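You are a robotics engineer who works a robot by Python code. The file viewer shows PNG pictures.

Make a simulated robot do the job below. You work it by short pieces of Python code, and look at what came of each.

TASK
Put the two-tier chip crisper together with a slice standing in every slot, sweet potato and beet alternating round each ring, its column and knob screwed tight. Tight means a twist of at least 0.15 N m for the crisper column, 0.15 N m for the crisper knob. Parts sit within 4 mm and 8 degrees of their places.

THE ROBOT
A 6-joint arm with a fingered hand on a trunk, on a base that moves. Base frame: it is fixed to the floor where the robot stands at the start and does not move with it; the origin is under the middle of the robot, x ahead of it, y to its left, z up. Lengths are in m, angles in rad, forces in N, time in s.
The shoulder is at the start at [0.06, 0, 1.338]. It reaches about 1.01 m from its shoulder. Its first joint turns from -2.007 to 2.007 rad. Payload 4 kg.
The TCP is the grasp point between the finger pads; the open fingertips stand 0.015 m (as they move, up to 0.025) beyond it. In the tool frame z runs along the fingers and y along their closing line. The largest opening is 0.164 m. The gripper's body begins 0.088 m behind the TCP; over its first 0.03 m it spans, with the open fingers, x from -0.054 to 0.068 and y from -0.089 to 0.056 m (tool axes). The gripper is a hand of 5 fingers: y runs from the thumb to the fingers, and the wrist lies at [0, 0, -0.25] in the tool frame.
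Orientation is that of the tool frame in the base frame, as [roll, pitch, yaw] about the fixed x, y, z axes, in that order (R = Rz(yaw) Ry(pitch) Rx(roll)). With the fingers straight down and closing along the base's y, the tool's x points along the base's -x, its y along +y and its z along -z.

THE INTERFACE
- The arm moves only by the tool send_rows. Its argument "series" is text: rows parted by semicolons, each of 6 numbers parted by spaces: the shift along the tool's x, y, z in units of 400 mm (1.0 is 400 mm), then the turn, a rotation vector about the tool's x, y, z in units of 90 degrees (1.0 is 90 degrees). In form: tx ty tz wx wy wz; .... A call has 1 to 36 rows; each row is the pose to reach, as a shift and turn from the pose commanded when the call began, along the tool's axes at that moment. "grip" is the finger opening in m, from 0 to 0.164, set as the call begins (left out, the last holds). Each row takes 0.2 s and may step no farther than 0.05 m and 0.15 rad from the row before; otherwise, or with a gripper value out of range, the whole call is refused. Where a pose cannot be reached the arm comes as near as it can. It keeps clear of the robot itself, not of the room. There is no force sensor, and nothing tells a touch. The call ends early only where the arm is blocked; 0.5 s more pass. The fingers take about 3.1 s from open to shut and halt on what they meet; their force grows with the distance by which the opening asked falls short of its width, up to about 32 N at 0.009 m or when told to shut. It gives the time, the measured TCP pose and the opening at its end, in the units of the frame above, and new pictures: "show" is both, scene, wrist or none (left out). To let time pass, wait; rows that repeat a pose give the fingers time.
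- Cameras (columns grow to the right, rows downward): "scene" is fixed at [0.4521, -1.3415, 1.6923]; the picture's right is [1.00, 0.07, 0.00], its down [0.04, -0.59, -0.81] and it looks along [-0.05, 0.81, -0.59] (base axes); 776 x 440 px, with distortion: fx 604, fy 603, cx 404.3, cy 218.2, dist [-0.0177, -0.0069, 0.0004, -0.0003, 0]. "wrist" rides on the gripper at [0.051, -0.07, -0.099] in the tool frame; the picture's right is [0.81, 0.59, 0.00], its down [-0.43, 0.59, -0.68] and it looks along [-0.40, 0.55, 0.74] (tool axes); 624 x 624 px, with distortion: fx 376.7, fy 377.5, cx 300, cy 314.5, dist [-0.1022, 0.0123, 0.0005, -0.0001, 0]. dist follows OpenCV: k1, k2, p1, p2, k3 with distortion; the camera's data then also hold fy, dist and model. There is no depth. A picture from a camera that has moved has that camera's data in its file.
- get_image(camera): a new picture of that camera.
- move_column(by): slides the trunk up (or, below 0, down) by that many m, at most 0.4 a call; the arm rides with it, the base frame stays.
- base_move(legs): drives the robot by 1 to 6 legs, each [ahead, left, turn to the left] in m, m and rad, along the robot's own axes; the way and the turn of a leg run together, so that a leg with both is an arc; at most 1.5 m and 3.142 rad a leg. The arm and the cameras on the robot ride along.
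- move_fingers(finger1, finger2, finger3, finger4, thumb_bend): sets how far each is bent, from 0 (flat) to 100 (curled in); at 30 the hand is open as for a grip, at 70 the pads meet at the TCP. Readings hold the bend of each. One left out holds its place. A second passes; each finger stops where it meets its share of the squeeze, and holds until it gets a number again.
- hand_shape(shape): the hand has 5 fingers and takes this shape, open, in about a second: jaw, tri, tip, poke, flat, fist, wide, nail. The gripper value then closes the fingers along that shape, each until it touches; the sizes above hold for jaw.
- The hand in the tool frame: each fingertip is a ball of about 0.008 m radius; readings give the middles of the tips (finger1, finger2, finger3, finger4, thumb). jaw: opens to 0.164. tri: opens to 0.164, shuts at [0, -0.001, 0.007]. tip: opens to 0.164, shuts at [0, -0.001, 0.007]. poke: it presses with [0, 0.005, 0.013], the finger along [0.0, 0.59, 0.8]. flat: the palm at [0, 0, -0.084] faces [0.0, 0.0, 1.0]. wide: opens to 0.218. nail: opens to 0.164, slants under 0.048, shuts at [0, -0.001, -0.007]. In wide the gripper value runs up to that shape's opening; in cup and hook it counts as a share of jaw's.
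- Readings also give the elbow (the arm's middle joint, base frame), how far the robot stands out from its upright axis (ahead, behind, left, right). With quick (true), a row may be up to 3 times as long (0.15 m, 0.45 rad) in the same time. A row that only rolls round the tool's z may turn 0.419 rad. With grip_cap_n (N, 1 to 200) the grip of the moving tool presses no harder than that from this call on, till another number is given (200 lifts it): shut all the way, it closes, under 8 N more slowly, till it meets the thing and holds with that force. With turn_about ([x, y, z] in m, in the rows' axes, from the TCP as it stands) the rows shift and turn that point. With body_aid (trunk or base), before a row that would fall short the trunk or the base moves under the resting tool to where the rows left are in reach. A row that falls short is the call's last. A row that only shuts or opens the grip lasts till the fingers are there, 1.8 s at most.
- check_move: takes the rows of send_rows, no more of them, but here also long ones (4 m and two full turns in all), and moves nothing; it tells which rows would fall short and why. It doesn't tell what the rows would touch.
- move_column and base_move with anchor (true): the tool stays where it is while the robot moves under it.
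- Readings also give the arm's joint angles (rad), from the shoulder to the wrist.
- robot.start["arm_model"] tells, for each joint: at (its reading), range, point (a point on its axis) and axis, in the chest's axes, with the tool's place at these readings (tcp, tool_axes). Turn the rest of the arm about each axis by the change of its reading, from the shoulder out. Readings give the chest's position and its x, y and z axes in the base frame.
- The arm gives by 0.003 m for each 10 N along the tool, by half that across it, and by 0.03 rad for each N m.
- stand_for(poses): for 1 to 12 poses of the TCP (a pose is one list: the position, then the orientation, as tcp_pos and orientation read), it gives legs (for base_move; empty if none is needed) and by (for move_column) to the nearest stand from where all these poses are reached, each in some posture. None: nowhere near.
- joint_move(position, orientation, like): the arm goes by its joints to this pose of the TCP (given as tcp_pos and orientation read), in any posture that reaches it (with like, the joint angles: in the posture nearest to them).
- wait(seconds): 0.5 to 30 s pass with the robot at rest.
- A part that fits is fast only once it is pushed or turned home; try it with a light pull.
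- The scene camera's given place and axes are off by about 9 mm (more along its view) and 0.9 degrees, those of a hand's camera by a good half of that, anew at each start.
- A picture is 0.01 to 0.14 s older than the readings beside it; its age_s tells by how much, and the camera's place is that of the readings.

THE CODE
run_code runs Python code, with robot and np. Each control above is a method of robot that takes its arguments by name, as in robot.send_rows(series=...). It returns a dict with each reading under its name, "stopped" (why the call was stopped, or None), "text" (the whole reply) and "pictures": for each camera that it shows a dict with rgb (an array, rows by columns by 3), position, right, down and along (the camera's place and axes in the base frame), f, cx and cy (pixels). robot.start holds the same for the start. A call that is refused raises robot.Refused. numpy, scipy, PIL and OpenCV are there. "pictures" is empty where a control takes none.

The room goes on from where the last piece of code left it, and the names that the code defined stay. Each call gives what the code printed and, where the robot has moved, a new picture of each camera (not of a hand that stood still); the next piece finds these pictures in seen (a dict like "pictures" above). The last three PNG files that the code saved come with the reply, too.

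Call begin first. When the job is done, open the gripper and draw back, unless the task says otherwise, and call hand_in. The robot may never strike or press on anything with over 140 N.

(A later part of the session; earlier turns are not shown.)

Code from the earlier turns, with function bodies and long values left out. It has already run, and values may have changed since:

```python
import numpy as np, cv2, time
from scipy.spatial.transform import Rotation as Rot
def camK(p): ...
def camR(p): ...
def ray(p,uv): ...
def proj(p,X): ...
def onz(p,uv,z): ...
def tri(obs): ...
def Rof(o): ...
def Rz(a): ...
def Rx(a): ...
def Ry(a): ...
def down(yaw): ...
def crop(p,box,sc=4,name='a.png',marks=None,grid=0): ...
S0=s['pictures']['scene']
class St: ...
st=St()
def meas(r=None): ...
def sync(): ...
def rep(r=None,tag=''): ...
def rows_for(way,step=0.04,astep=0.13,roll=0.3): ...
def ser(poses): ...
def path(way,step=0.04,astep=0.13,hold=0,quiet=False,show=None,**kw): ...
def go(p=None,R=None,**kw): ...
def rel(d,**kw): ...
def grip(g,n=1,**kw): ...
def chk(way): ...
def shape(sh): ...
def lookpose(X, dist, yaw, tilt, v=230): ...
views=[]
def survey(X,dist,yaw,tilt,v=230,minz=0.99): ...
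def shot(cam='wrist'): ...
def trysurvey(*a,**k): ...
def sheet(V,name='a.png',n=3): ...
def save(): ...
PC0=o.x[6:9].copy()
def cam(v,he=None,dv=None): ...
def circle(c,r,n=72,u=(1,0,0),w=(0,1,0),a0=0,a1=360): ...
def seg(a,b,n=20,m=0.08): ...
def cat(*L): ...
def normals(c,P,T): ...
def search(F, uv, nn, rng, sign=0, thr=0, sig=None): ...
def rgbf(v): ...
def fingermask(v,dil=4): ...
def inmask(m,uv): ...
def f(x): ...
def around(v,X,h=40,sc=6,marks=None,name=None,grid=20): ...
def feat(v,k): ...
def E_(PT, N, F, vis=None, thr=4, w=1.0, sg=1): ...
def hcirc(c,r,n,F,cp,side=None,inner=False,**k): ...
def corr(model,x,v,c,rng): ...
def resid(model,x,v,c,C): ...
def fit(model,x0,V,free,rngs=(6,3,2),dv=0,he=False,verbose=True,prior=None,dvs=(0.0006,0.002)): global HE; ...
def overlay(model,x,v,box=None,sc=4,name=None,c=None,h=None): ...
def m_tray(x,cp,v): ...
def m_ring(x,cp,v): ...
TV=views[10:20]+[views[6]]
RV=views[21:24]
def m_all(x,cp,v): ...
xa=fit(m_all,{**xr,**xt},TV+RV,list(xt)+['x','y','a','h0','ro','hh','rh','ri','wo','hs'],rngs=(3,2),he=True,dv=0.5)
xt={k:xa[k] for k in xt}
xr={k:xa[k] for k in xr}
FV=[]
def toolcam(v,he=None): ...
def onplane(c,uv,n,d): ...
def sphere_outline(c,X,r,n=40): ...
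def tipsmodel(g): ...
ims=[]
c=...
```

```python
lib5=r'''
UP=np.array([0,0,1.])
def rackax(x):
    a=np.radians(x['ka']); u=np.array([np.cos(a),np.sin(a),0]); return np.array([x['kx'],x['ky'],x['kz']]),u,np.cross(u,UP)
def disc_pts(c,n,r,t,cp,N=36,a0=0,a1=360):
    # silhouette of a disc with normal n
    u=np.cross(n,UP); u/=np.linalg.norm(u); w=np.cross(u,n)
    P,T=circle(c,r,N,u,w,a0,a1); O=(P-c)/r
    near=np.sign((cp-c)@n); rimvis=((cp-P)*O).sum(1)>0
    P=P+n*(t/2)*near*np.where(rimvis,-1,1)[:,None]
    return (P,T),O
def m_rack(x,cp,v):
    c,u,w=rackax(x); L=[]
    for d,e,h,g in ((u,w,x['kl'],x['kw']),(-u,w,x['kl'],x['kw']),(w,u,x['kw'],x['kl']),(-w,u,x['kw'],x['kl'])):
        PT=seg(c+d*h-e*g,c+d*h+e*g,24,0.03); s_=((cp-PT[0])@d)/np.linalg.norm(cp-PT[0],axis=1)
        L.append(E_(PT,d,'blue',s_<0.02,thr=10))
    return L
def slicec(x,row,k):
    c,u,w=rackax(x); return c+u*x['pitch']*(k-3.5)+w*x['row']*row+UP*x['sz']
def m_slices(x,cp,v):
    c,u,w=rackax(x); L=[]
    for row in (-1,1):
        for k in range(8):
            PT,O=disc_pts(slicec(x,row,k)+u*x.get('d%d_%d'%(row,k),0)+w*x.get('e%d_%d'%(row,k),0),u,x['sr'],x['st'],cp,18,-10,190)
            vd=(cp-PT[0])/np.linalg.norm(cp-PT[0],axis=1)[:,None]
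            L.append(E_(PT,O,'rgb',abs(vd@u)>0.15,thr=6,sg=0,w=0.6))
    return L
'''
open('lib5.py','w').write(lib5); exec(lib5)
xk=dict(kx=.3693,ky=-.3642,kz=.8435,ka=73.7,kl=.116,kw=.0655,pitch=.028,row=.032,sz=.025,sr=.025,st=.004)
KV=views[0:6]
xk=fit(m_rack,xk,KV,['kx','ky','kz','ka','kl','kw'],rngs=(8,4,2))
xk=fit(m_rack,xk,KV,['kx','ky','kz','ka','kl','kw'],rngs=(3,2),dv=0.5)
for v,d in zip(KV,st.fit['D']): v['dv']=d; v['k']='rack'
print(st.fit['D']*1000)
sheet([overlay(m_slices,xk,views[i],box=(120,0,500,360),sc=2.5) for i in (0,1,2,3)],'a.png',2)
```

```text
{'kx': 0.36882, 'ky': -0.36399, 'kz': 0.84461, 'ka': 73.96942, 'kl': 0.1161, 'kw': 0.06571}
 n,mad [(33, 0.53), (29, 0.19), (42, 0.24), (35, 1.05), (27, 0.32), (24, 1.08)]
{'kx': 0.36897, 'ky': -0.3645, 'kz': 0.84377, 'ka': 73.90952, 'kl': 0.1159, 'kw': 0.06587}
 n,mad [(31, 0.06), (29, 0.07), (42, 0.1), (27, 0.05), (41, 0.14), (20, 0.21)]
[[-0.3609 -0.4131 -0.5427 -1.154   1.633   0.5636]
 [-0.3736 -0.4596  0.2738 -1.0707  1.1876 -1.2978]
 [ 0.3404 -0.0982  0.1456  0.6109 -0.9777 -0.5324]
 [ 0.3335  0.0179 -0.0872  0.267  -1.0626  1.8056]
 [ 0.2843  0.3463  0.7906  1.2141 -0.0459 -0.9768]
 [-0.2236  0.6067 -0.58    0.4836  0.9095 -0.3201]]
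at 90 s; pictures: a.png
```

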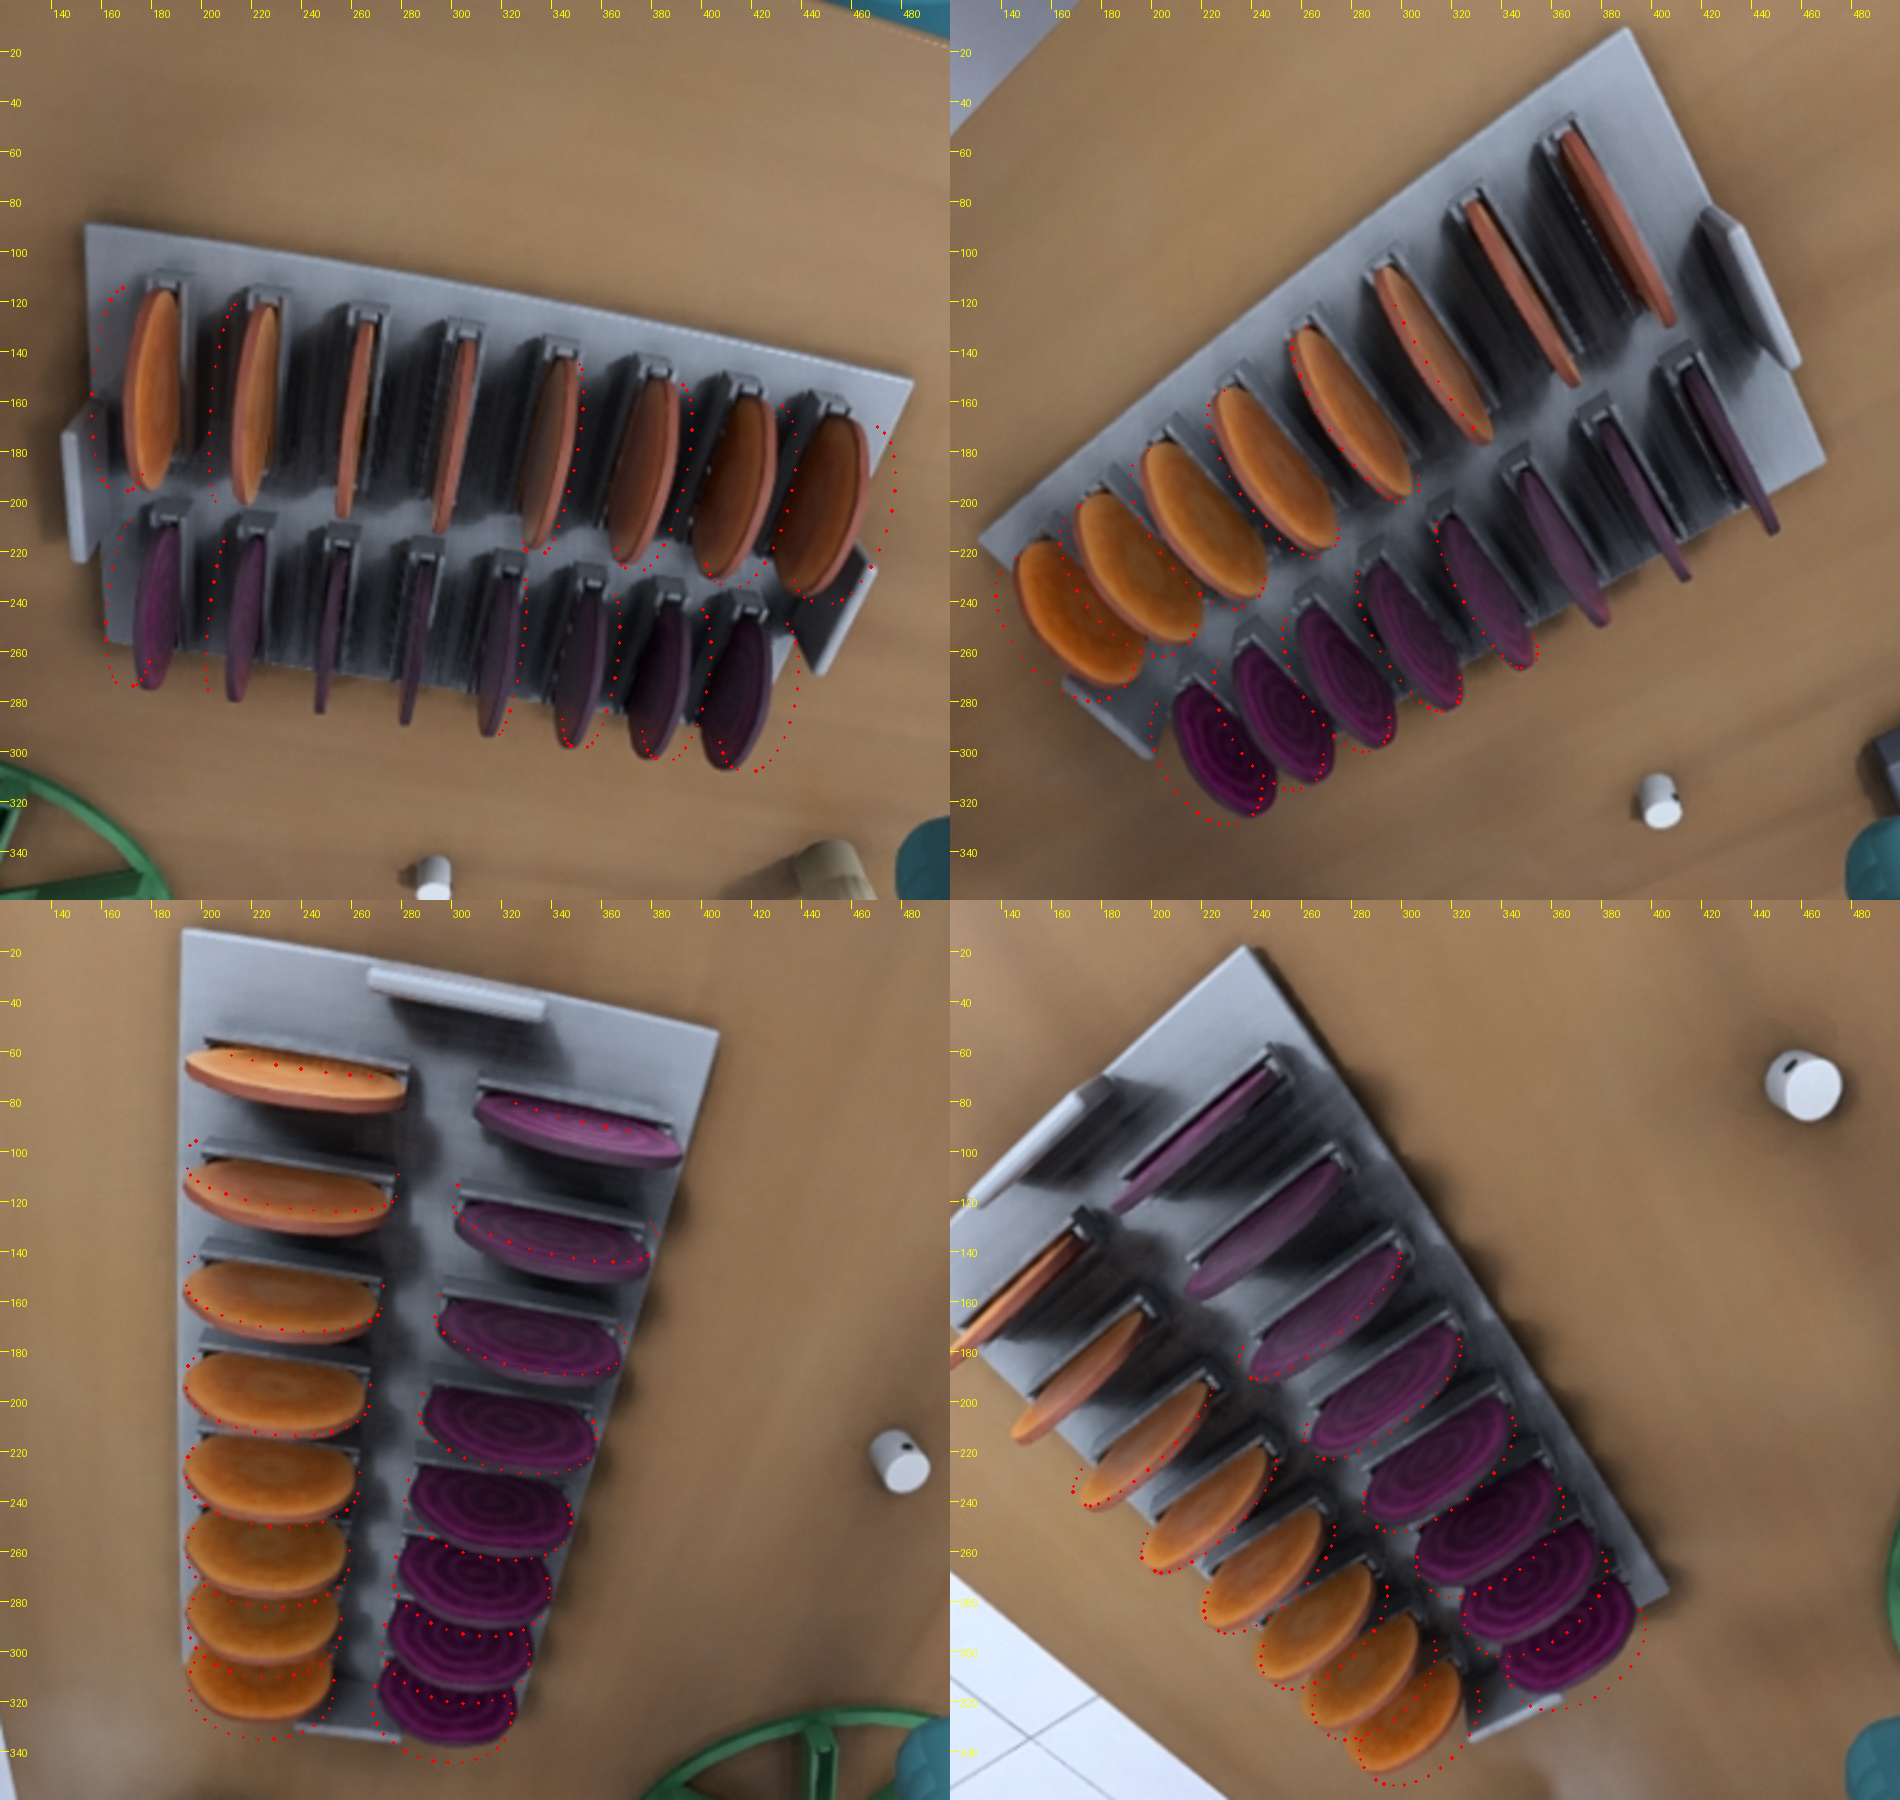

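```python
xk['pitch']=.026
xk=fit(m_slices,xk,KV,['pitch','row','sz','sr','st'],rngs=(3,2,1.5))
def m_all(x,cp,v):
    k=v.get('k')
    return m_ring(x,cp,v) if k=='ring' else m_rack(x,cp,v)+m_slices(x,cp,v) if k=='rack' else m_tray(x,cp,v)
t0=time.time()
AV=TV+RV+KV
xa=fit(m_all,{**xr,**xt,**xk},AV,list(xt)+['x','y','a','h0','ro','hh','rh','ri','wo','hs']+list(xk),rngs=(3,2),he=True,dv=0.5)
print(st.fit['H'][:3]*1000,np.degrees(st.fit['H'][3:]),time.time()-t0)
for v,d in zip(AV,st.fit['D']): print([i for i,w in enumerate(views) if w is v],np.round(d[:3]*1000,1),np.round(np.degrees(d[3:]),2),'at tcp+0.1',np.round((d[:3]+np.cross(d[3:],[0,0,-0.16]))*1000,1),v['r']['joint angles'] if 'r' in v else '')
```

```text
{'pitch': 0.02589, 'row': 0.03289, 'sz': 0.02564, 'sr': 0.02441, 'st': 0.00305}
 n,mad [(176, 0.14), (184, 0.16), (271, 0.28), (206, 0.26), (169, 0.24), (111, 0.64)]
{'tx': 0.49575, 'ty': -0.00381, 'tz': 0.85829, 'tr': 0.1053, 'cz': 0.85645, 'cr': 0.01586, 'x': 0.56459, 'y': 0.33497, 'a': -104.32822, 'h0': 0.00349, 'ro': 0.0952, 'hh': 0.01329, 'rh': 0.0159, 'ri': 0.00629, 'wo': 0.00535, 'hs': 0.01718, 'kx': 0.36911, 'ky': -0.36403, 'kz': 0.8448, 'ka': 73.92653, 'kl': 0.11532, 'kw': 0.0656, 'pitch': 0.02585, 'row': 0.0328, 'sz': 0.02512, 'sr': 0.02428, 'st': 0.00309}
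 n,mad [(101, 0.16), (105, 0.03), (105, 0.03), (101, 0.05), (97, 0.04), (116, 0.04), (119, 0.04), (86, 0.04), (110, 0.05), (109, 0.04), (52, 0.2), (190, 0.04), (190, 0.06), (189, 0.06), (206, 0.1), (214, 0.1), (323, 0.13), (233, 0.13), (200, 0.11), (218, 0.15)]
[ 0.7676 10.5001  8.3544] [0.3478 0.1298 0.1188] 113.67805314064026
[10] [0.6 0.4 0.5] [ 0.12 -0.02 -0.02] at tcp+0.1 [0.6 0.7 0.5] [0.115, 0.548, 0.0, 2.131, -0.002, 0.466, -2.037]
[11] [-0.2 -0.3  0.1] [-0.03  0.09 -0.01] at tcp+0.1 [-0.5 -0.4  0.1] [0.026, 0.494, 0.0, 2.241, -0.009, 0.41, -0.723]
[12] [-0.5  0.   0.6] [-0.01  0.09 -0.01] at tcp+0.1 [-0.8  0.   0.6] [-0.077, 0.536, 0.0, 2.155, -0.003, 0.456, 0.604]
[13] [0.5 0.1 0.1] [-0.07 -0.03  0.01] at tcp+0.1 [ 0.6 -0.1  0.1] [-0.049, 0.616, 0.0, 1.998, -0.007, 0.529, 1.805]
[14] [ 0.4  0.2 -0.8] [-0.04 -0.01 -0.01] at tcp+0.1 [ 0.5  0.1 -0.8] [0.045, 0.634, 0.0, 1.963, 0.005, 0.543, 2.745]
[15] [ 0.3 -0.   0.1] [-0.06  0.02  0.  ] at tcp+0.1 [ 0.2 -0.2  0.1] [0.103, 0.543, 0.0, 2.238, 1.19, 0.237, 0.668]
[16] [-0.1 -0.2 -0. ] [-0.02 -0.03  0.  ] at tcp+0.1 [-0.  -0.3 -0. ] [0.307, 0.66, 0.0, 2.061, 0.838, 0.724, 0.017]
[17] [-0.2 -0.3  0.2] [-0.   -0.09 -0.02] at tcp+0.1 [ 0.  -0.3  0.2] [-0.386, 0.63, 0.0, 2.03, -0.445, 0.613, 1.644]
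[18] [-0.2 -0.1 -0.8] [-0.    0.02 -0.  ] at tcp+0.1 [-0.3 -0.1 -0.8] [0.019, 0.775, 0.0, 1.777, 0.0, 1.026, -0.634]
[19] [-0.5  0.3 -0.5] [0.03 0.03 0.  ] at tcp+0.1 [-0.5  0.3 -0.5] [-0.152, 0.696, 0.0, 1.939, -0.487, 0.831, -1.204]
[6] [0.  0.1 0.4] [-0.02 -0.04 -0.01] at tcp+0.1 [0.1 0.  0.4] [0.414, 0.833, 0.0, 1.56, -0.003, 0.749, 2.21]
[21] [-0.3 -0.1 -0. ] [-0.04  0.11 -0.05] at tcp+0.1 [-0.6 -0.2 -0. ] [-0.593, 0.853, 0.0, 1.56, 0.002, 0.73, -0.103]
[22] [ 0.6  0.2 -0.3] [0.17 0.03 0.01] at tcp+0.1 [ 0.5  0.7 -0.3] [-0.602, 0.899, 0.0, 1.471, 0.009, 0.771, 1.297]
[23] [-0.4 -0.1  0.3] [-0.15  0.12  0.05] at tcp+0.1 [-0.7 -0.5  0.3] [-0.576, 0.923, 0.0, 1.422, 0.0, 0.799, 2.672]
[0] [ 0.3 -0.1 -0.8] [-0.02  0.05  0.06] at tcp+0.1 [ 0.1 -0.2 -0.8] 
[1] [-0.2 -0.4  0.3] [-0.05  0.02 -0.14] at tcp+0.1 [-0.3 -0.6  0.3] 
[2] [0.5 0.5 0.1] [ 0.04 -0.09 -0.06] at tcp+0.1 [0.7 0.6 0.1] 
[3] [ 0.3  0.  -0.1] [ 0.03 -0.    0.12] at tcp+0.1 [ 0.3  0.1 -0.1] 
[4] [-0.   0.2  0.5] [ 0.2   0.03 -0.12] at tcp+0.1 [-0.1  0.8  0.5] 
[5] [-0.8 -0.2 -0. ] [0.12 0.02 0.16] at tcp+0.1 [-0.8  0.1 -0. ]
at 90 s; pictures: none, as the robot has not moved
```

```python
HE=st.fit['H'].copy()
for v,d in zip(AV,st.fit['D']): v['dv']=d
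xt={k:xa[k] for k in xt}; xr={k:xa[k] for k in xr}; xk={k:xa[k] for k in xk}
lib6=r'''
def fit(model,x0,V,free,rngs=(6,3,2),dv=0,he=False,verbose=True,prior=None,dvs=(0.0006,0.002),its=4,sc=0.4):
    x=dict(x0); D=[np.array(v.get('dv',np.zeros(6)),float) for v in V]; H=HE.copy()
    nf=len(free); ng=nf+6*he; N=ng+(6*len(V) if dv else 0); sd=np.r_[[dvs[0]]*3,[dvs[1]]*3]
    for rng in rngs:
        Cs=[corr(model,x,v,cam(v,H,d),rng) for v,d in zip(V,D)]
        for it in range(its):
            A=np.zeros((N,N)); b=np.zeros(N)
            for i,(v,C) in enumerate(zip(V,Cs)):
                c=cam(v,H,D[i]); cp=c['position']
                if sum(k[2].sum() for k in C)==0: continue
                E=np.vstack([k[0][k[2]] for k in C]);nn=np.vstack([k[1][k[2]] for k in C]);w=np.concatenate([np.full(k[2].sum(),k[3]) for k in C])
                pts=lambda y:np.vstack([e['P'][k[2]] for e,k in zip(model(y,cp,v),C)])
                rr=lambda P,c:((proj(c,P)-E)*nn).sum(1)*w
                P=pts(x); r=rr(P,c); J=[]; idx=[]; e=1e-6
                for j,k in enumerate(free):
                    y=dict(x); y[k]+=e; J.append((rr(pts(y),c)-r)/e); idx.append(j)
                if he:
                    for j in range(6): J.append((rr(P,cam(v,H+np.eye(6)[j]*e,D[i]))-r)/e); idx.append(nf+j)
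                if dv:
                    for j in range(6): J.append((rr(P,cam(v,H,D[i]+np.eye(6)[j]*e))-r)/e); idx.append(ng+6*i+j)
                J=np.array(J).T; s_=max(sc,1.5*np.median(abs(r))); W=1/(1+(r/s_)**2)
                A[np.ix_(idx,idx)]+=J.T@(J*W[:,None]); b[idx]+=J.T@(r*W)
            if dv:
                for i in range(len(V)):
                    ii=ng+6*i+np.arange(6); A[ii,ii]+=(dv/sd)**2; b[ii]+=(dv/sd)**2*D[i]
            for k,(m,s_) in (prior or {}).items():
                j=free.index(k); A[j,j]+=1/s_**2; b[j]+=(x[k]-m)/s_**2
            d=-np.linalg.solve(A+np.diag(np.diag(A)*1e-9+1e-9),b)
            for j,k in enumerate(free): x[k]+=d[j]
            if he: H=H+d[nf:ng]
            if dv: D=[D[i]+d[ng+6*i:ng+6*i+6] for i in range(len(V))]
    rs=[resid(model,x,v,cam(v,H,d),C) for v,d,C in zip(V,D,Cs)]
    sig=np.sqrt(abs(np.diag(np.linalg.pinv(A))))*0.5
    if verbose:
        print({k:round(float(x[k]),5) for k in free}); print(' n,mad',[(len(r),round(float(np.median(abs(r))),2)) for r in rs if len(r)])
    st.fit=dict(H=H,D=np.array(D),Cs=Cs,rs=rs,sig=sig)
    return x
'''
open('lib6.py','w').write(lib6); exec(lib6)
grip(0.044,n=2)
hub=np.array([xr['x'],xr['y']])
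path([((0.45,-0.2,1.15),down(-81.8)),((0.54,0.2,1.1),down(-81.8))])
n0=len(views)
for d,z in [((0,0.0),1.08),((0.0,0.0),1.0),((-0.05,-0.03),0.96),((0.0,0),0.94),((0,0),0.895)]:
    go(np.r_[hub+d,z],down(-81.8),hold=2); v=shot(); v['k']='ring'; views.append(v)
sheet(views[n0:]); print(n0)
```

```text
t 91.4 p [ 0.2983 -0.5214  1.2491] dp(mm) [-1.7 -1.4 -0.9] dr(deg) [ 0.06 -0.09 -0.1 ] gap 0.0427 stop None
 t 96.7 p [0.5387 0.199  1.1008] dp(mm) [-1.3 -1.   0.8] dr(deg) [ 0.12 -0.02 -0.05] gap 0.0431 stop None
 t 98.1 p [0.5633 0.3345 1.0793] dp(mm) [-1.3 -0.5 -0.7] dr(deg) [ 0.   -0.03 -0.05] gap 0.0431 stop None
 t 99.0 p [0.5632 0.3346 0.9982] dp(mm) [-1.4 -0.4 -1.8] dr(deg) [ 0.12 -0.02 -0.05] gap 0.0431 stop None
 t 100.1 p [0.5132 0.3044 0.9596] dp(mm) [-1.4 -0.6 -0.4] dr(deg) [ 0.12 -0.02 -0.05] gap 0.0431 stop None
 t 101.0 p [0.5644 0.3339 0.9417] dp(mm) [-0.2 -1.1  1.7] dr(deg) [ 0.12 -0.02 -0.05] gap 0.0431 stop None
 t 101.8 p [0.5647 0.3358 0.8955] dp(mm) [0.1 0.8 0.5] dr(deg) [ 0.12 -0.02 -0.05] gap 0.0431 stop None
24
at 102 s; pictures: scene, wrist, a.png
```

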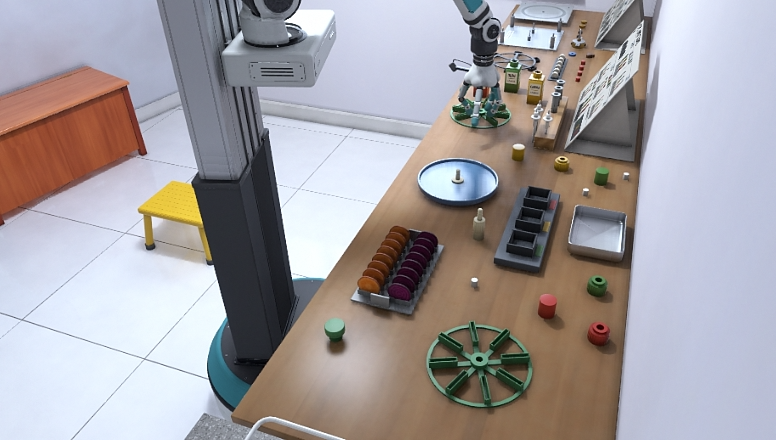

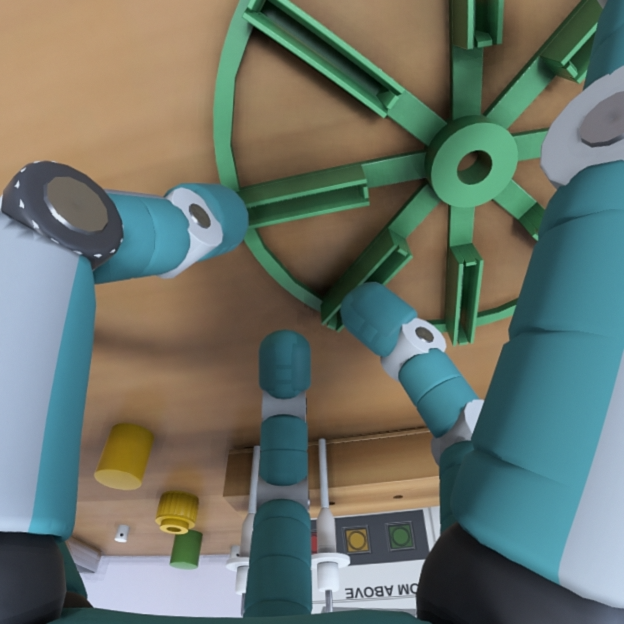

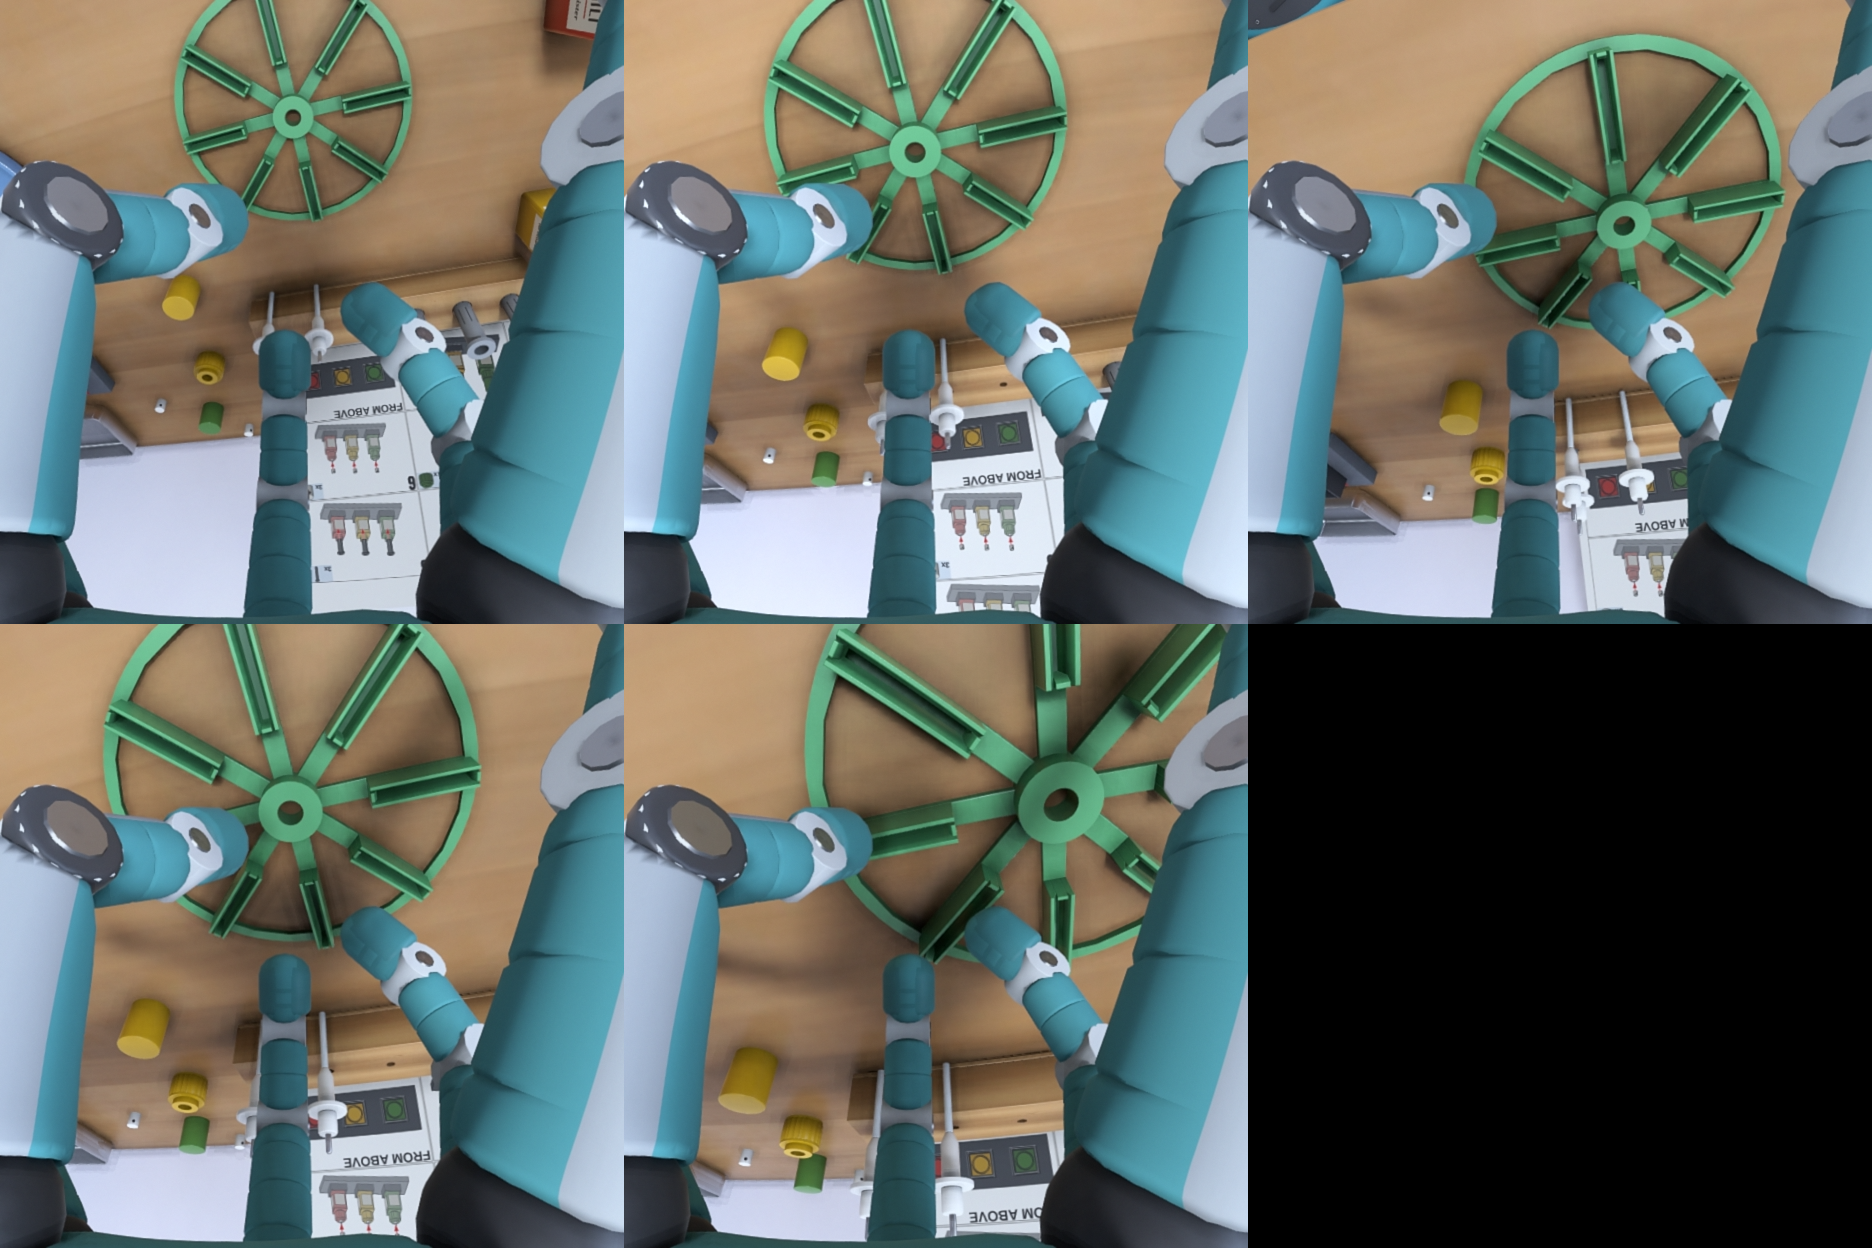

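```python
print(st.last['fingertips'],st.last['bend'])
a=shot()
go(np.r_[hub,0.99],hold=2); b=shot(); sb=shot('scene')
robot.wait(seconds=2); c=shot(); sc_=shot('scene')
sheet([a,b,c],'a.png')
sheet([crop(x,(420,40,600,180),4,None) for x in (S0,sb,sc_)],'b.png')
```

```text
[[0.1137, -0.037, -0.0113], [0.0178, 0.0241, 0.007], [-0.0168, 0.0242, 0.0066], [-0.1136, -0.0362, -0.011], [0.0004, -0.0295, 0.0065]] [0.0, 59.0, 59.0, 0.0, 60.0]
 t 103.4 p [0.5645 0.3372 0.991 ] dp(mm) [-0.1  2.2  1. ] dr(deg) [ 0.12 -0.02 -0.05] gap 0.0431 stop None
at 105 s; pictures: scene, wrist, a.png
```

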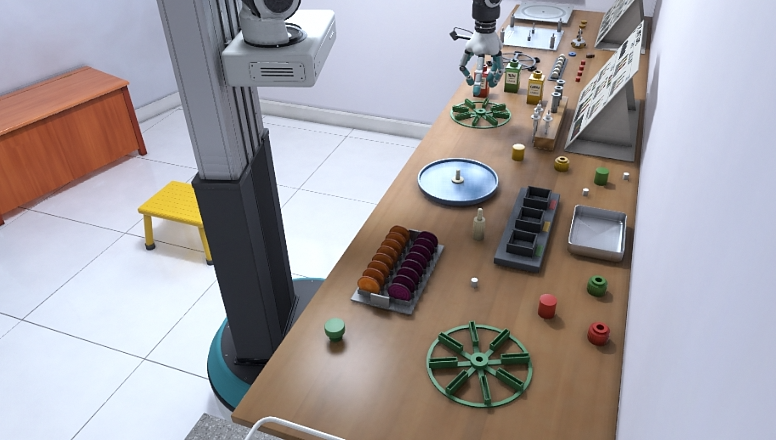

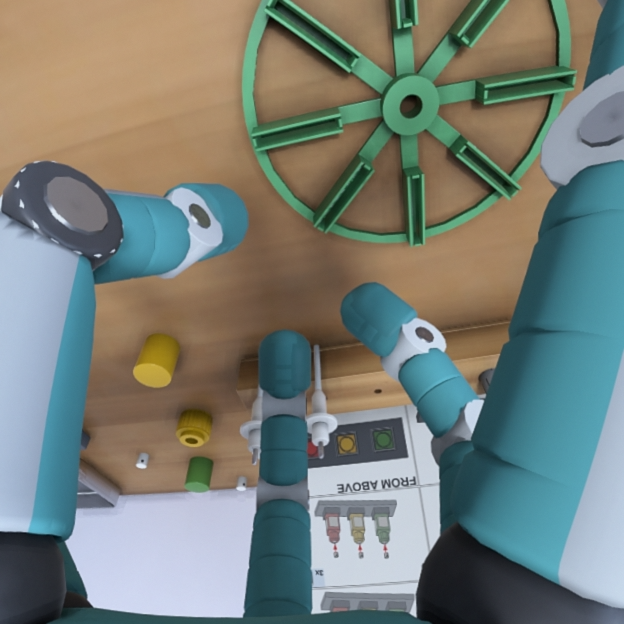

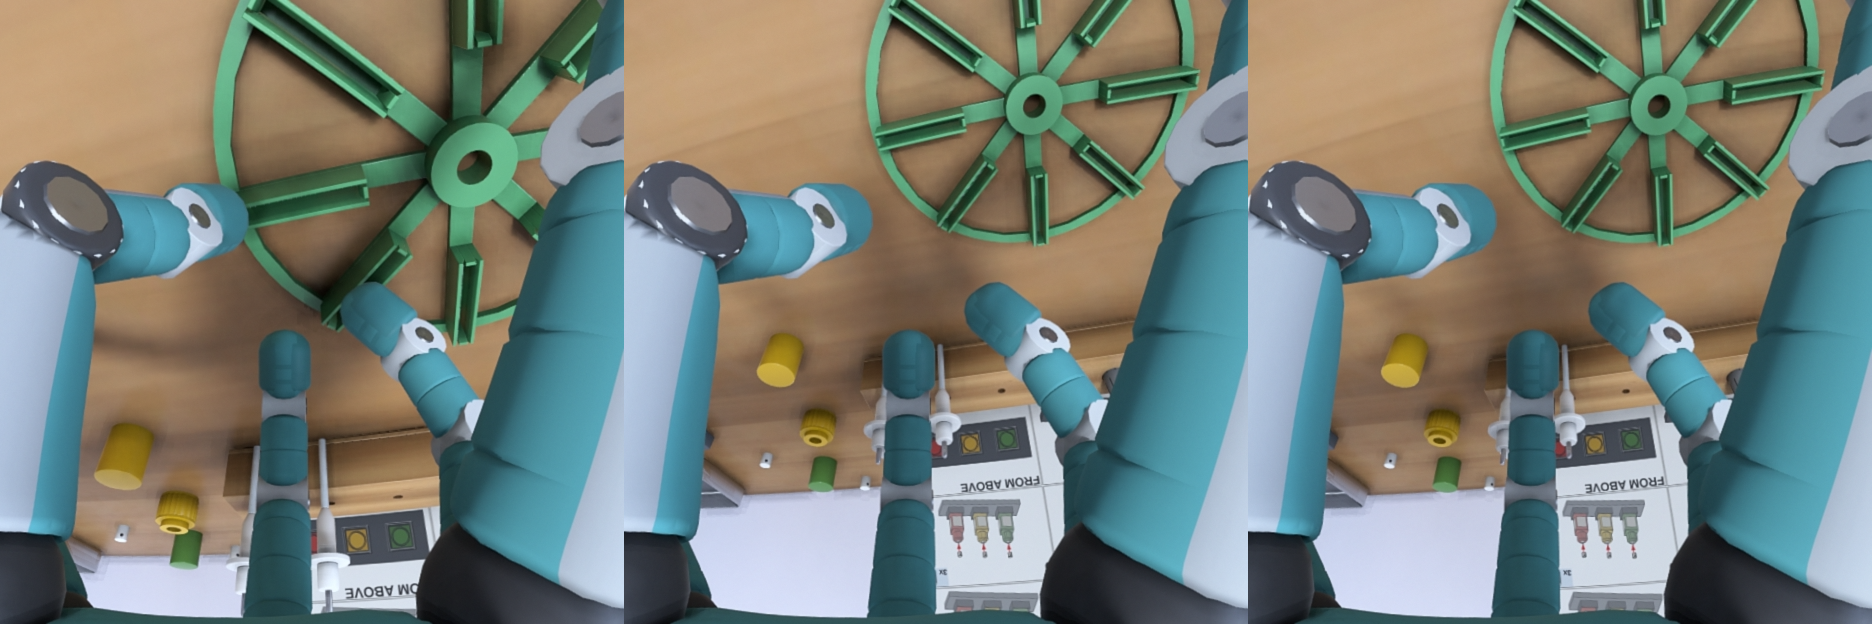

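```python
views[28]['k']='moving'
va,vb=a,b
for v in (va,vb): v['k']='ring2'; views.append(v)
q=onz(cam(vb),(410,104),0.8533); q2=onz(cam(vb),(415,245),0.857); print(q,np.degrees(np.arctan2(*(q2-q)[1::-1])))
x2=dict(xr); x2.update(x=q[0],y=q[1],a=np.degrees(np.arctan2(*(q2-q)[1::-1])))
x2=fit(m_ring,x2,[va,vb],['x','y','a'])
def m_all(x,cp,v):
    k=v.get('k')
    if k=='ring2': return m_ring({**x,'x':x['x2'],'y':x['y2'],'a':x['a2']},cp,v)
    return m_ring(x,cp,v) if k=='ring' else m_rack(x,cp,v) if k=='rack' else m_tray(x,cp,v)
t0=time.time()
AV=TV+RV+KV+views[24:28]+[va,vb]
xa=fit(m_all,{**xr,**xt,**xk,'x2':x2['x'],'y2':x2['y'],'a2':x2['a']},AV,list(xt)+['x','y','a','h0','ro','hh','rh','ri','wo','hs','x2','y2','a2','kx','ky','kz','ka','kl','kw'],rngs=(4,2),he=True,dv=0.5)
print(st.fit['H'][:3]*1000,np.degrees(st.fit['H'][3:]),time.time()-t0, st.fit['sig'][25:31]*1000)
for v,d in zip(AV,st.fit['D']): print([i for i,w in enumerate(views) if w is v],np.round(d[:3]*1000,1),np.round(np.degrees(d[3:]),2),'at tcp+0.1',np.round((d[:3]+np.cross(d[3:],[0,0,-0.16]))*1000,1))
```

```text
[0.5697 0.4086 0.8533] -16.15076044013028
{'x': 0.57058, 'y': 0.40955, 'a': -15.52731}
 n,mad [(80, 0.81), (128, 0.9)]
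{'tx': 0.4957, 'ty': -0.00373, 'tz': 0.85828, 'tr': 0.10582, 'cz': 0.8565, 'cr': 0.01594, 'x': 0.56491, 'y': 0.33543, 'a': -104.29469, 'h0': 0.00255, 'ro': 0.09593, 'hh': 0.01256, 'rh': 0.01601, 'ri': 0.0064, 'wo': 0.00535, 'hs': 0.01644, 'x2': 0.57103, 'y2': 0.40998, 'a2': -15.329, 'kx': 0.36893, 'ky': -0.36396, 'kz': 0.84408, 'ka': 73.9666, 'kl': 0.11614, 'kw': 0.06603}
 n,mad [(101, 0.07), (105, 0.04), (105, 0.04), (101, 0.05), (97, 0.03), (116, 0.04), (120, 0.04), (86, 0.03), (110, 0.04), (108, 0.04), (52, 0.19), (190, 0.06), (190, 0.06), (190, 0.06), (31, 0.11), (29, 0.05), (42, 0.1), (27, 0.04), (41, 0.1), (17, 0.05), (169, 0.1), (163, 0.04), (177, 0.05), (151, 0.1), (96, 0.19), (149, 0.04)]
[0.6736 9.6541 7.002 ] [0.3226 0.2361 0.0746] 7.189144134521484 [0.3959 0.4114 0.9608 0.7326 0.6659 2.6275]
[10] [0.5 0.6 0.5] [ 0.13 -0.05 -0.01] at tcp+0.1 [0.6 1.  0.5]
[11] [-0.1 -0.2  0.1] [-0.06  0.07 -0.  ] at tcp+0.1 [-0.3 -0.3  0.1]
[12] [-0.4 -0.   0.6] [-0.04  0.12 -0.01] at tcp+0.1 [-0.7 -0.1  0.6]
[13] [ 0.4 -0.1  0.2] [-0.06  0.01  0.01] at tcp+0.1 [ 0.4 -0.2  0.2]
[14] [ 0.2  0.2 -0.7] [ 0.01 -0.   -0.01] at tcp+0.1 [ 0.2  0.2 -0.7]
[15] [ 0.3 -0.1  0.1] [-0.03  0.04  0.  ] at tcp+0.1 [ 0.2 -0.1  0.1]
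[16] [-0.1 -0.2 -0.1] [-0.01 -0.01  0.  ] at tcp+0.1 [-0.  -0.2 -0.1]
[17] [-0.2 -0.3  0.3] [-0.02 -0.05 -0.01] at tcp+0.1 [-0.  -0.3  0.3]
[18] [-0.3 -0.  -0.8] [-0.01  0.02  0.  ] at tcp+0.1 [-0.3 -0.  -0.8]
[19] [-0.5  0.3 -0.6] [0.03 0.03 0.01] at tcp+0.1 [-0.6  0.4 -0.6]
[6] [-0.  -0.3  0.4] [-0.04  0.    0.03] at tcp+0.1 [-0.  -0.4  0.4]
[21] [ 0.1  0.5 -0.2] [-0.06  0.08 -0.05] at tcp+0.1 [-0.2  0.3 -0.2]
[22] [ 1.2  0.6 -0.5] [0.16 0.07 0.01] at tcp+0.1 [ 1.   1.  -0.5]
[23] [-0.   0.   0.1] [-0.08  0.13  0.04] at tcp+0.1 [-0.4 -0.2  0.1]
[0] [-0.  -0.1 -0.9] [-0.04  0.06  0.04] at tcp+0.1 [-0.2 -0.2 -0.9]
[1] [-0.3 -0.4  0.1] [-0.04  0.05 -0.09] at tcp+0.1 [-0.4 -0.5  0.1]
[2] [ 0.3 -0.1  0. ] [ 0.03 -0.05 -0.05] at tcp+0.1 [ 0.5 -0.   0. ]
[3] [ 0.1  0.1 -0.3] [ 0.05 -0.04  0.09] at tcp+0.1 [ 0.2  0.2 -0.3]
[4] [0.  0.7 0.5] [ 0.12  0.03 -0.07] at tcp+0.1 [-0.1  1.   0.5]
[5] [-0.2 -0.2  0.4] [0.01 0.02 0.06] at tcp+0.1 [-0.3 -0.2  0.4]
[24] [-0.2  0.2 -0.1] [ 0. -0.  0.] at tcp+0.1 [-0.2  0.2 -0.1]
[25] [-0.4  0.2 -1.8] [0.04 0.   0.01] at tcp+0.1 [-0.4  0.3 -1.8]
[26] [-0.6 -0.5 -0.1] [ 0.04 -0.05 -0.01] at tcp+0.1 [-0.5 -0.4 -0.1]
[27] [ 0.  -0.9  1.2] [0.03 0.01 0.01] at tcp+0.1 [ 0.  -0.8  1.2]
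[29] [ 0.  -0.7  0.2] [ 0.04 -0.02  0.01] at tcp+0.1 [ 0.1 -0.6  0.2]
[30] [-0.   0.7  1.1] [ 0.1  -0.08 -0.01] at tcp+0.1 [0.2 1.  1.1]
at 105 s; pictures: none, as the robot has not moved
```

```python
HE=st.fit['H'].copy()
for v,d in zip(AV,st.fit['D']): v['dv']=d
xt={k:xa[k] for k in xt}; xr={k:xa[k] for k in xr}; xk={k:xa[k] for k in xk}
x2=dict(xr); x2.update(x=xa['x2'],y=xa['y2'],a=xa['a2'])
print('tubes',onz(cam(va),[(256,447),(322,440)],0.84),'block',onz(cam(va),[(232,450),(440,428)],0.84))
print('bottles',onz(cam(views[20]),[(286,358),(328,360),(113,337),(155,341),(200,388),(238,390)],0.84))
def locate(model,x,v,rngs=(6,3,2),dvs=(0.003,0.003)):
    v['dv']=np.zeros(6); fit(model,x,[v],[],rngs=rngs,dv=0.3,dvs=dvs,verbose=False); v['dv']=st.fit['D'][0]; r=st.fit['rs'][0]
    return v['dv'],len(r),np.median(abs(r))
hub=np.array([x2['x'],x2['y']]); Y=-82.8
p0=np.r_[hub,0.93]
for d in [(0,0,0),(0,0,0),(0,0,-2),(0,0,-4),(0,0,-6),(0,0,-4),(0,0,-2),(1,0,-2),(2,0,-2),(1,0,-2),(0,0,-2),(0,1,-2),(0,2,-2),(0,1,-2),(0,0,-2),(0,0,-12),(0,0,8)]:
    r=go(p0+np.array(d)/1000,down(Y),hold=1,quiet=True); v=shot(); dv,n,m=locate(m_ring,x2,v)
    print(d,'vis',np.round(dv[:3]*1000,2),np.round(np.degrees(dv[3:]),2),n,round(m,2),'read',np.round((v['tp']-v['cp'])*1000,1),r['chest position'],r['time_s'])
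```

```text
tubes [[0.7233 0.2182 0.84  ]
 [0.7377 0.2688 0.84  ]] block [[0.7188 0.1983 0.84  ]
 [0.7655 0.3535 0.84  ]]
bottles [[0.5921 0.5351 0.84  ]
 [0.5481 0.5433 0.84  ]
 [0.7647 0.485  0.84  ]
 [0.7225 0.4953 0.84  ]
 [0.6986 0.5768 0.84  ]
 [0.6551 0.5849 0.84  ]]
(0, 0, 0) vis [0.88 0.35 0.65] [-0.07  0.15  0.02] 151 0.07 read [0.3 1.8 0.9] [0.0033, 0.0024, 1.3367] 106.7
(0, 0, 0) vis [0.99 0.27 0.17] [-0.08  0.14 -0.04] 150 0.09 read [0.5 1.6 0.4] [0.0033, 0.0025, 1.3367] 107.2
(0, 0, -2) vis [ 1.28  0.37 -0.2 ] [-0.08  0.16 -0.04] 148 0.1 read [ 1.8  2.6 -1.1] [0.0034, 0.0025, 1.3367] 107.7
(0, 0, -4) vis [ 1.63 -0.25 -0.28] [-0.08  0.17 -0.05] 147 0.1 read [ 0.9  1.6 -0.9] [0.0034, 0.0025, 1.3367] 108.3
(0, 0, -6) vis [ 0.48 -0.29 -0.86] [-0.1   0.18 -0.04] 148 0.11 read [ 1.   2.3 -1.1] [0.0034, 0.0025, 1.3367] 108.8
(0, 0, -4) vis [ 0.76 -0.14  0.1 ] [-0.06  0.14 -0.03] 149 0.11 read [ 1.   1.3 -0.1] [0.0033, 0.0024, 1.3367] 109.3
(0, 0, -2) vis [ 0.91 -0.14  0.78] [-0.06  0.13 -0.04] 151 0.11 read [0.4 1.  0.6] [0.0033, 0.0025, 1.3368] 109.8
(1, 0, -2) vis [ 1.15 -1.21  0.92] [-0.08  0.15 -0.04] 152 0.09 read [1. 0. 1.] [0.0033, 0.0025, 1.3367] 110.6
(2, 0, -2) vis [ 1.3  -1.12  0.67] [-0.1   0.15 -0.04] 150 0.09 read [1.8 0.8 0.6] [0.0034, 0.0025, 1.3367] 111.1
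(1, 0, -2) vis [ 1.5  -1.27  0.19] [-0.09  0.16 -0.04] 151 0.08 read [ 1.8 -0.3  0. ] [0.0033, 0.0025, 1.3367] 111.6
(0, 0, -2) vis [-0.04 -0.52  0.1 ] [-0.08  0.14 -0.03] 148 0.09 read [ 0.6  1.  -0.8] [0.0033, 0.0025, 1.3367] 112.2
(0, 1, -2) vis [ 0.08 -1.57  0.2 ] [-0.07  0.15 -0.04] 149 0.1 read [ 0.7  0.  -0.7] [0.0033, 0.0025, 1.3367] 112.7
(0, 2, -2) vis [ 0.15 -1.51 -0.17] [-0.09  0.17 -0.04] 148 0.09 read [-0.3  1.5  0.9] [0.0034, 0.0025, 1.3367] 113.2
(0, 1, -2) vis [ 0.33 -1.53  0.48] [-0.07  0.15 -0.03] 150 0.12 read [1.1 1.  1. ] [0.0033, 0.0025, 1.3368] 113.7
(0, 0, -2) vis [ 0.78 -1.4  -0.35] [-0.06  0.13 -0.05] 150 0.1 read [ 1.6 -0.7 -0.4] [0.0034, 0.0024, 1.3367] 114.6
(0, 0, -12) vis [ 0.64 -1.44 -0.82] [-0.1   0.19 -0.03] 145 0.16 read [ 0.6  1.2 -0.6] [0.0034, 0.0025, 1.3368] 115.2
(0, 0, 8) vis [ 0.26 -0.19 -1.79] [-0.06  0.15 -0.04] 152 0.11 read [ 1.2  1.6 -1.2] [0.0034, 0.0025, 1.3367] 116.2
at 116 s; pictures: scene, wrist
```

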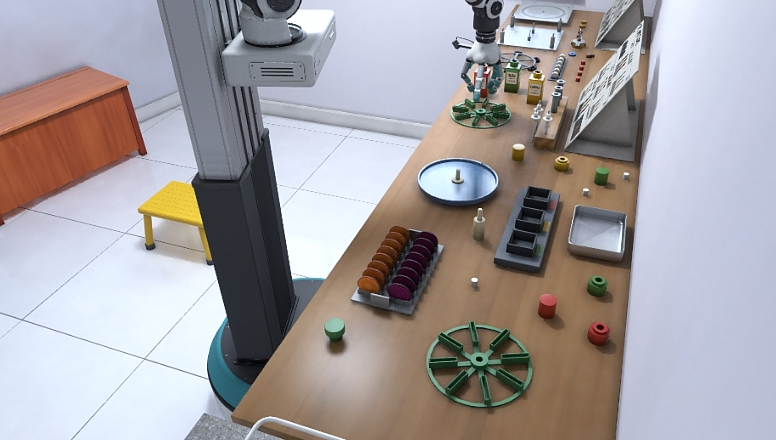

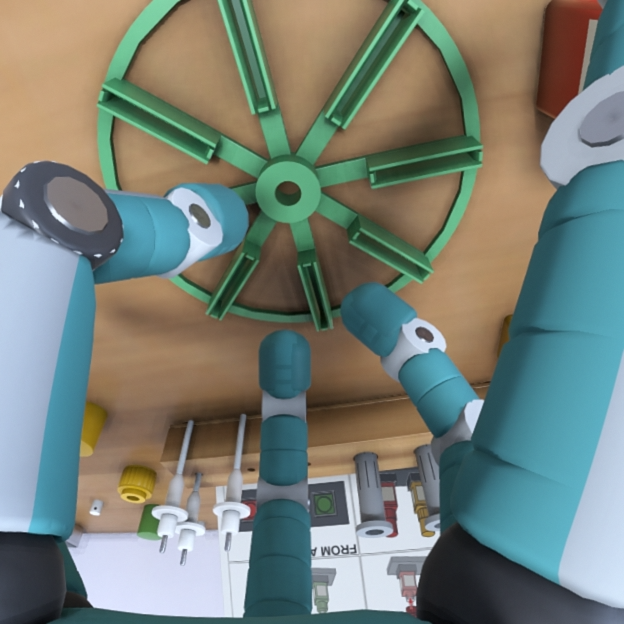

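```python
Y=-37.8
go(np.r_[hub,0.93],down(Y),grip=0.038,hold=2)
v=shot(); print(locate(m_ring,x2,v))
go(np.r_[hub,0.873],step=0.02,hold=1)
v=shot(); print(locate(m_ring,x2,v)); print(st.last['fingertips'])
overlay(m_ring,x2,v,box=(100,0,560,460),sc=3,name='a.png')
```

```text
t 118.0 p [0.5717 0.4107 0.9286] dp(mm) [ 0.7  0.7 -1.4] dr(deg) [-0.18 -0.08  0.07] gap 0.0385 stop None
(array([ 0.0002, -0.0011, -0.0005, -0.0054, -0.0006,  0.0021]), 146, np.float64(0.09404628866673445))
 t 119.2 p [0.5704 0.409  0.8729] dp(mm) [-0.6 -1.  -0.1] dr(deg) [-0.3  -0.05 -0.11] gap 0.0385 stop None
(array([-0.0004, -0.0021,  0.0002, -0.0037, -0.0009,  0.0009]), 127, np.float64(0.19012931719201145))
[[0.1137, -0.037, -0.0113], [0.0148, 0.0216, 0.0055], [-0.0155, 0.0218, 0.0071], [-0.1116, -0.0363, -0.0092], [0.0, -0.0265, 0.0059]]
at 119 s; pictures: scene, wrist, a.png
```

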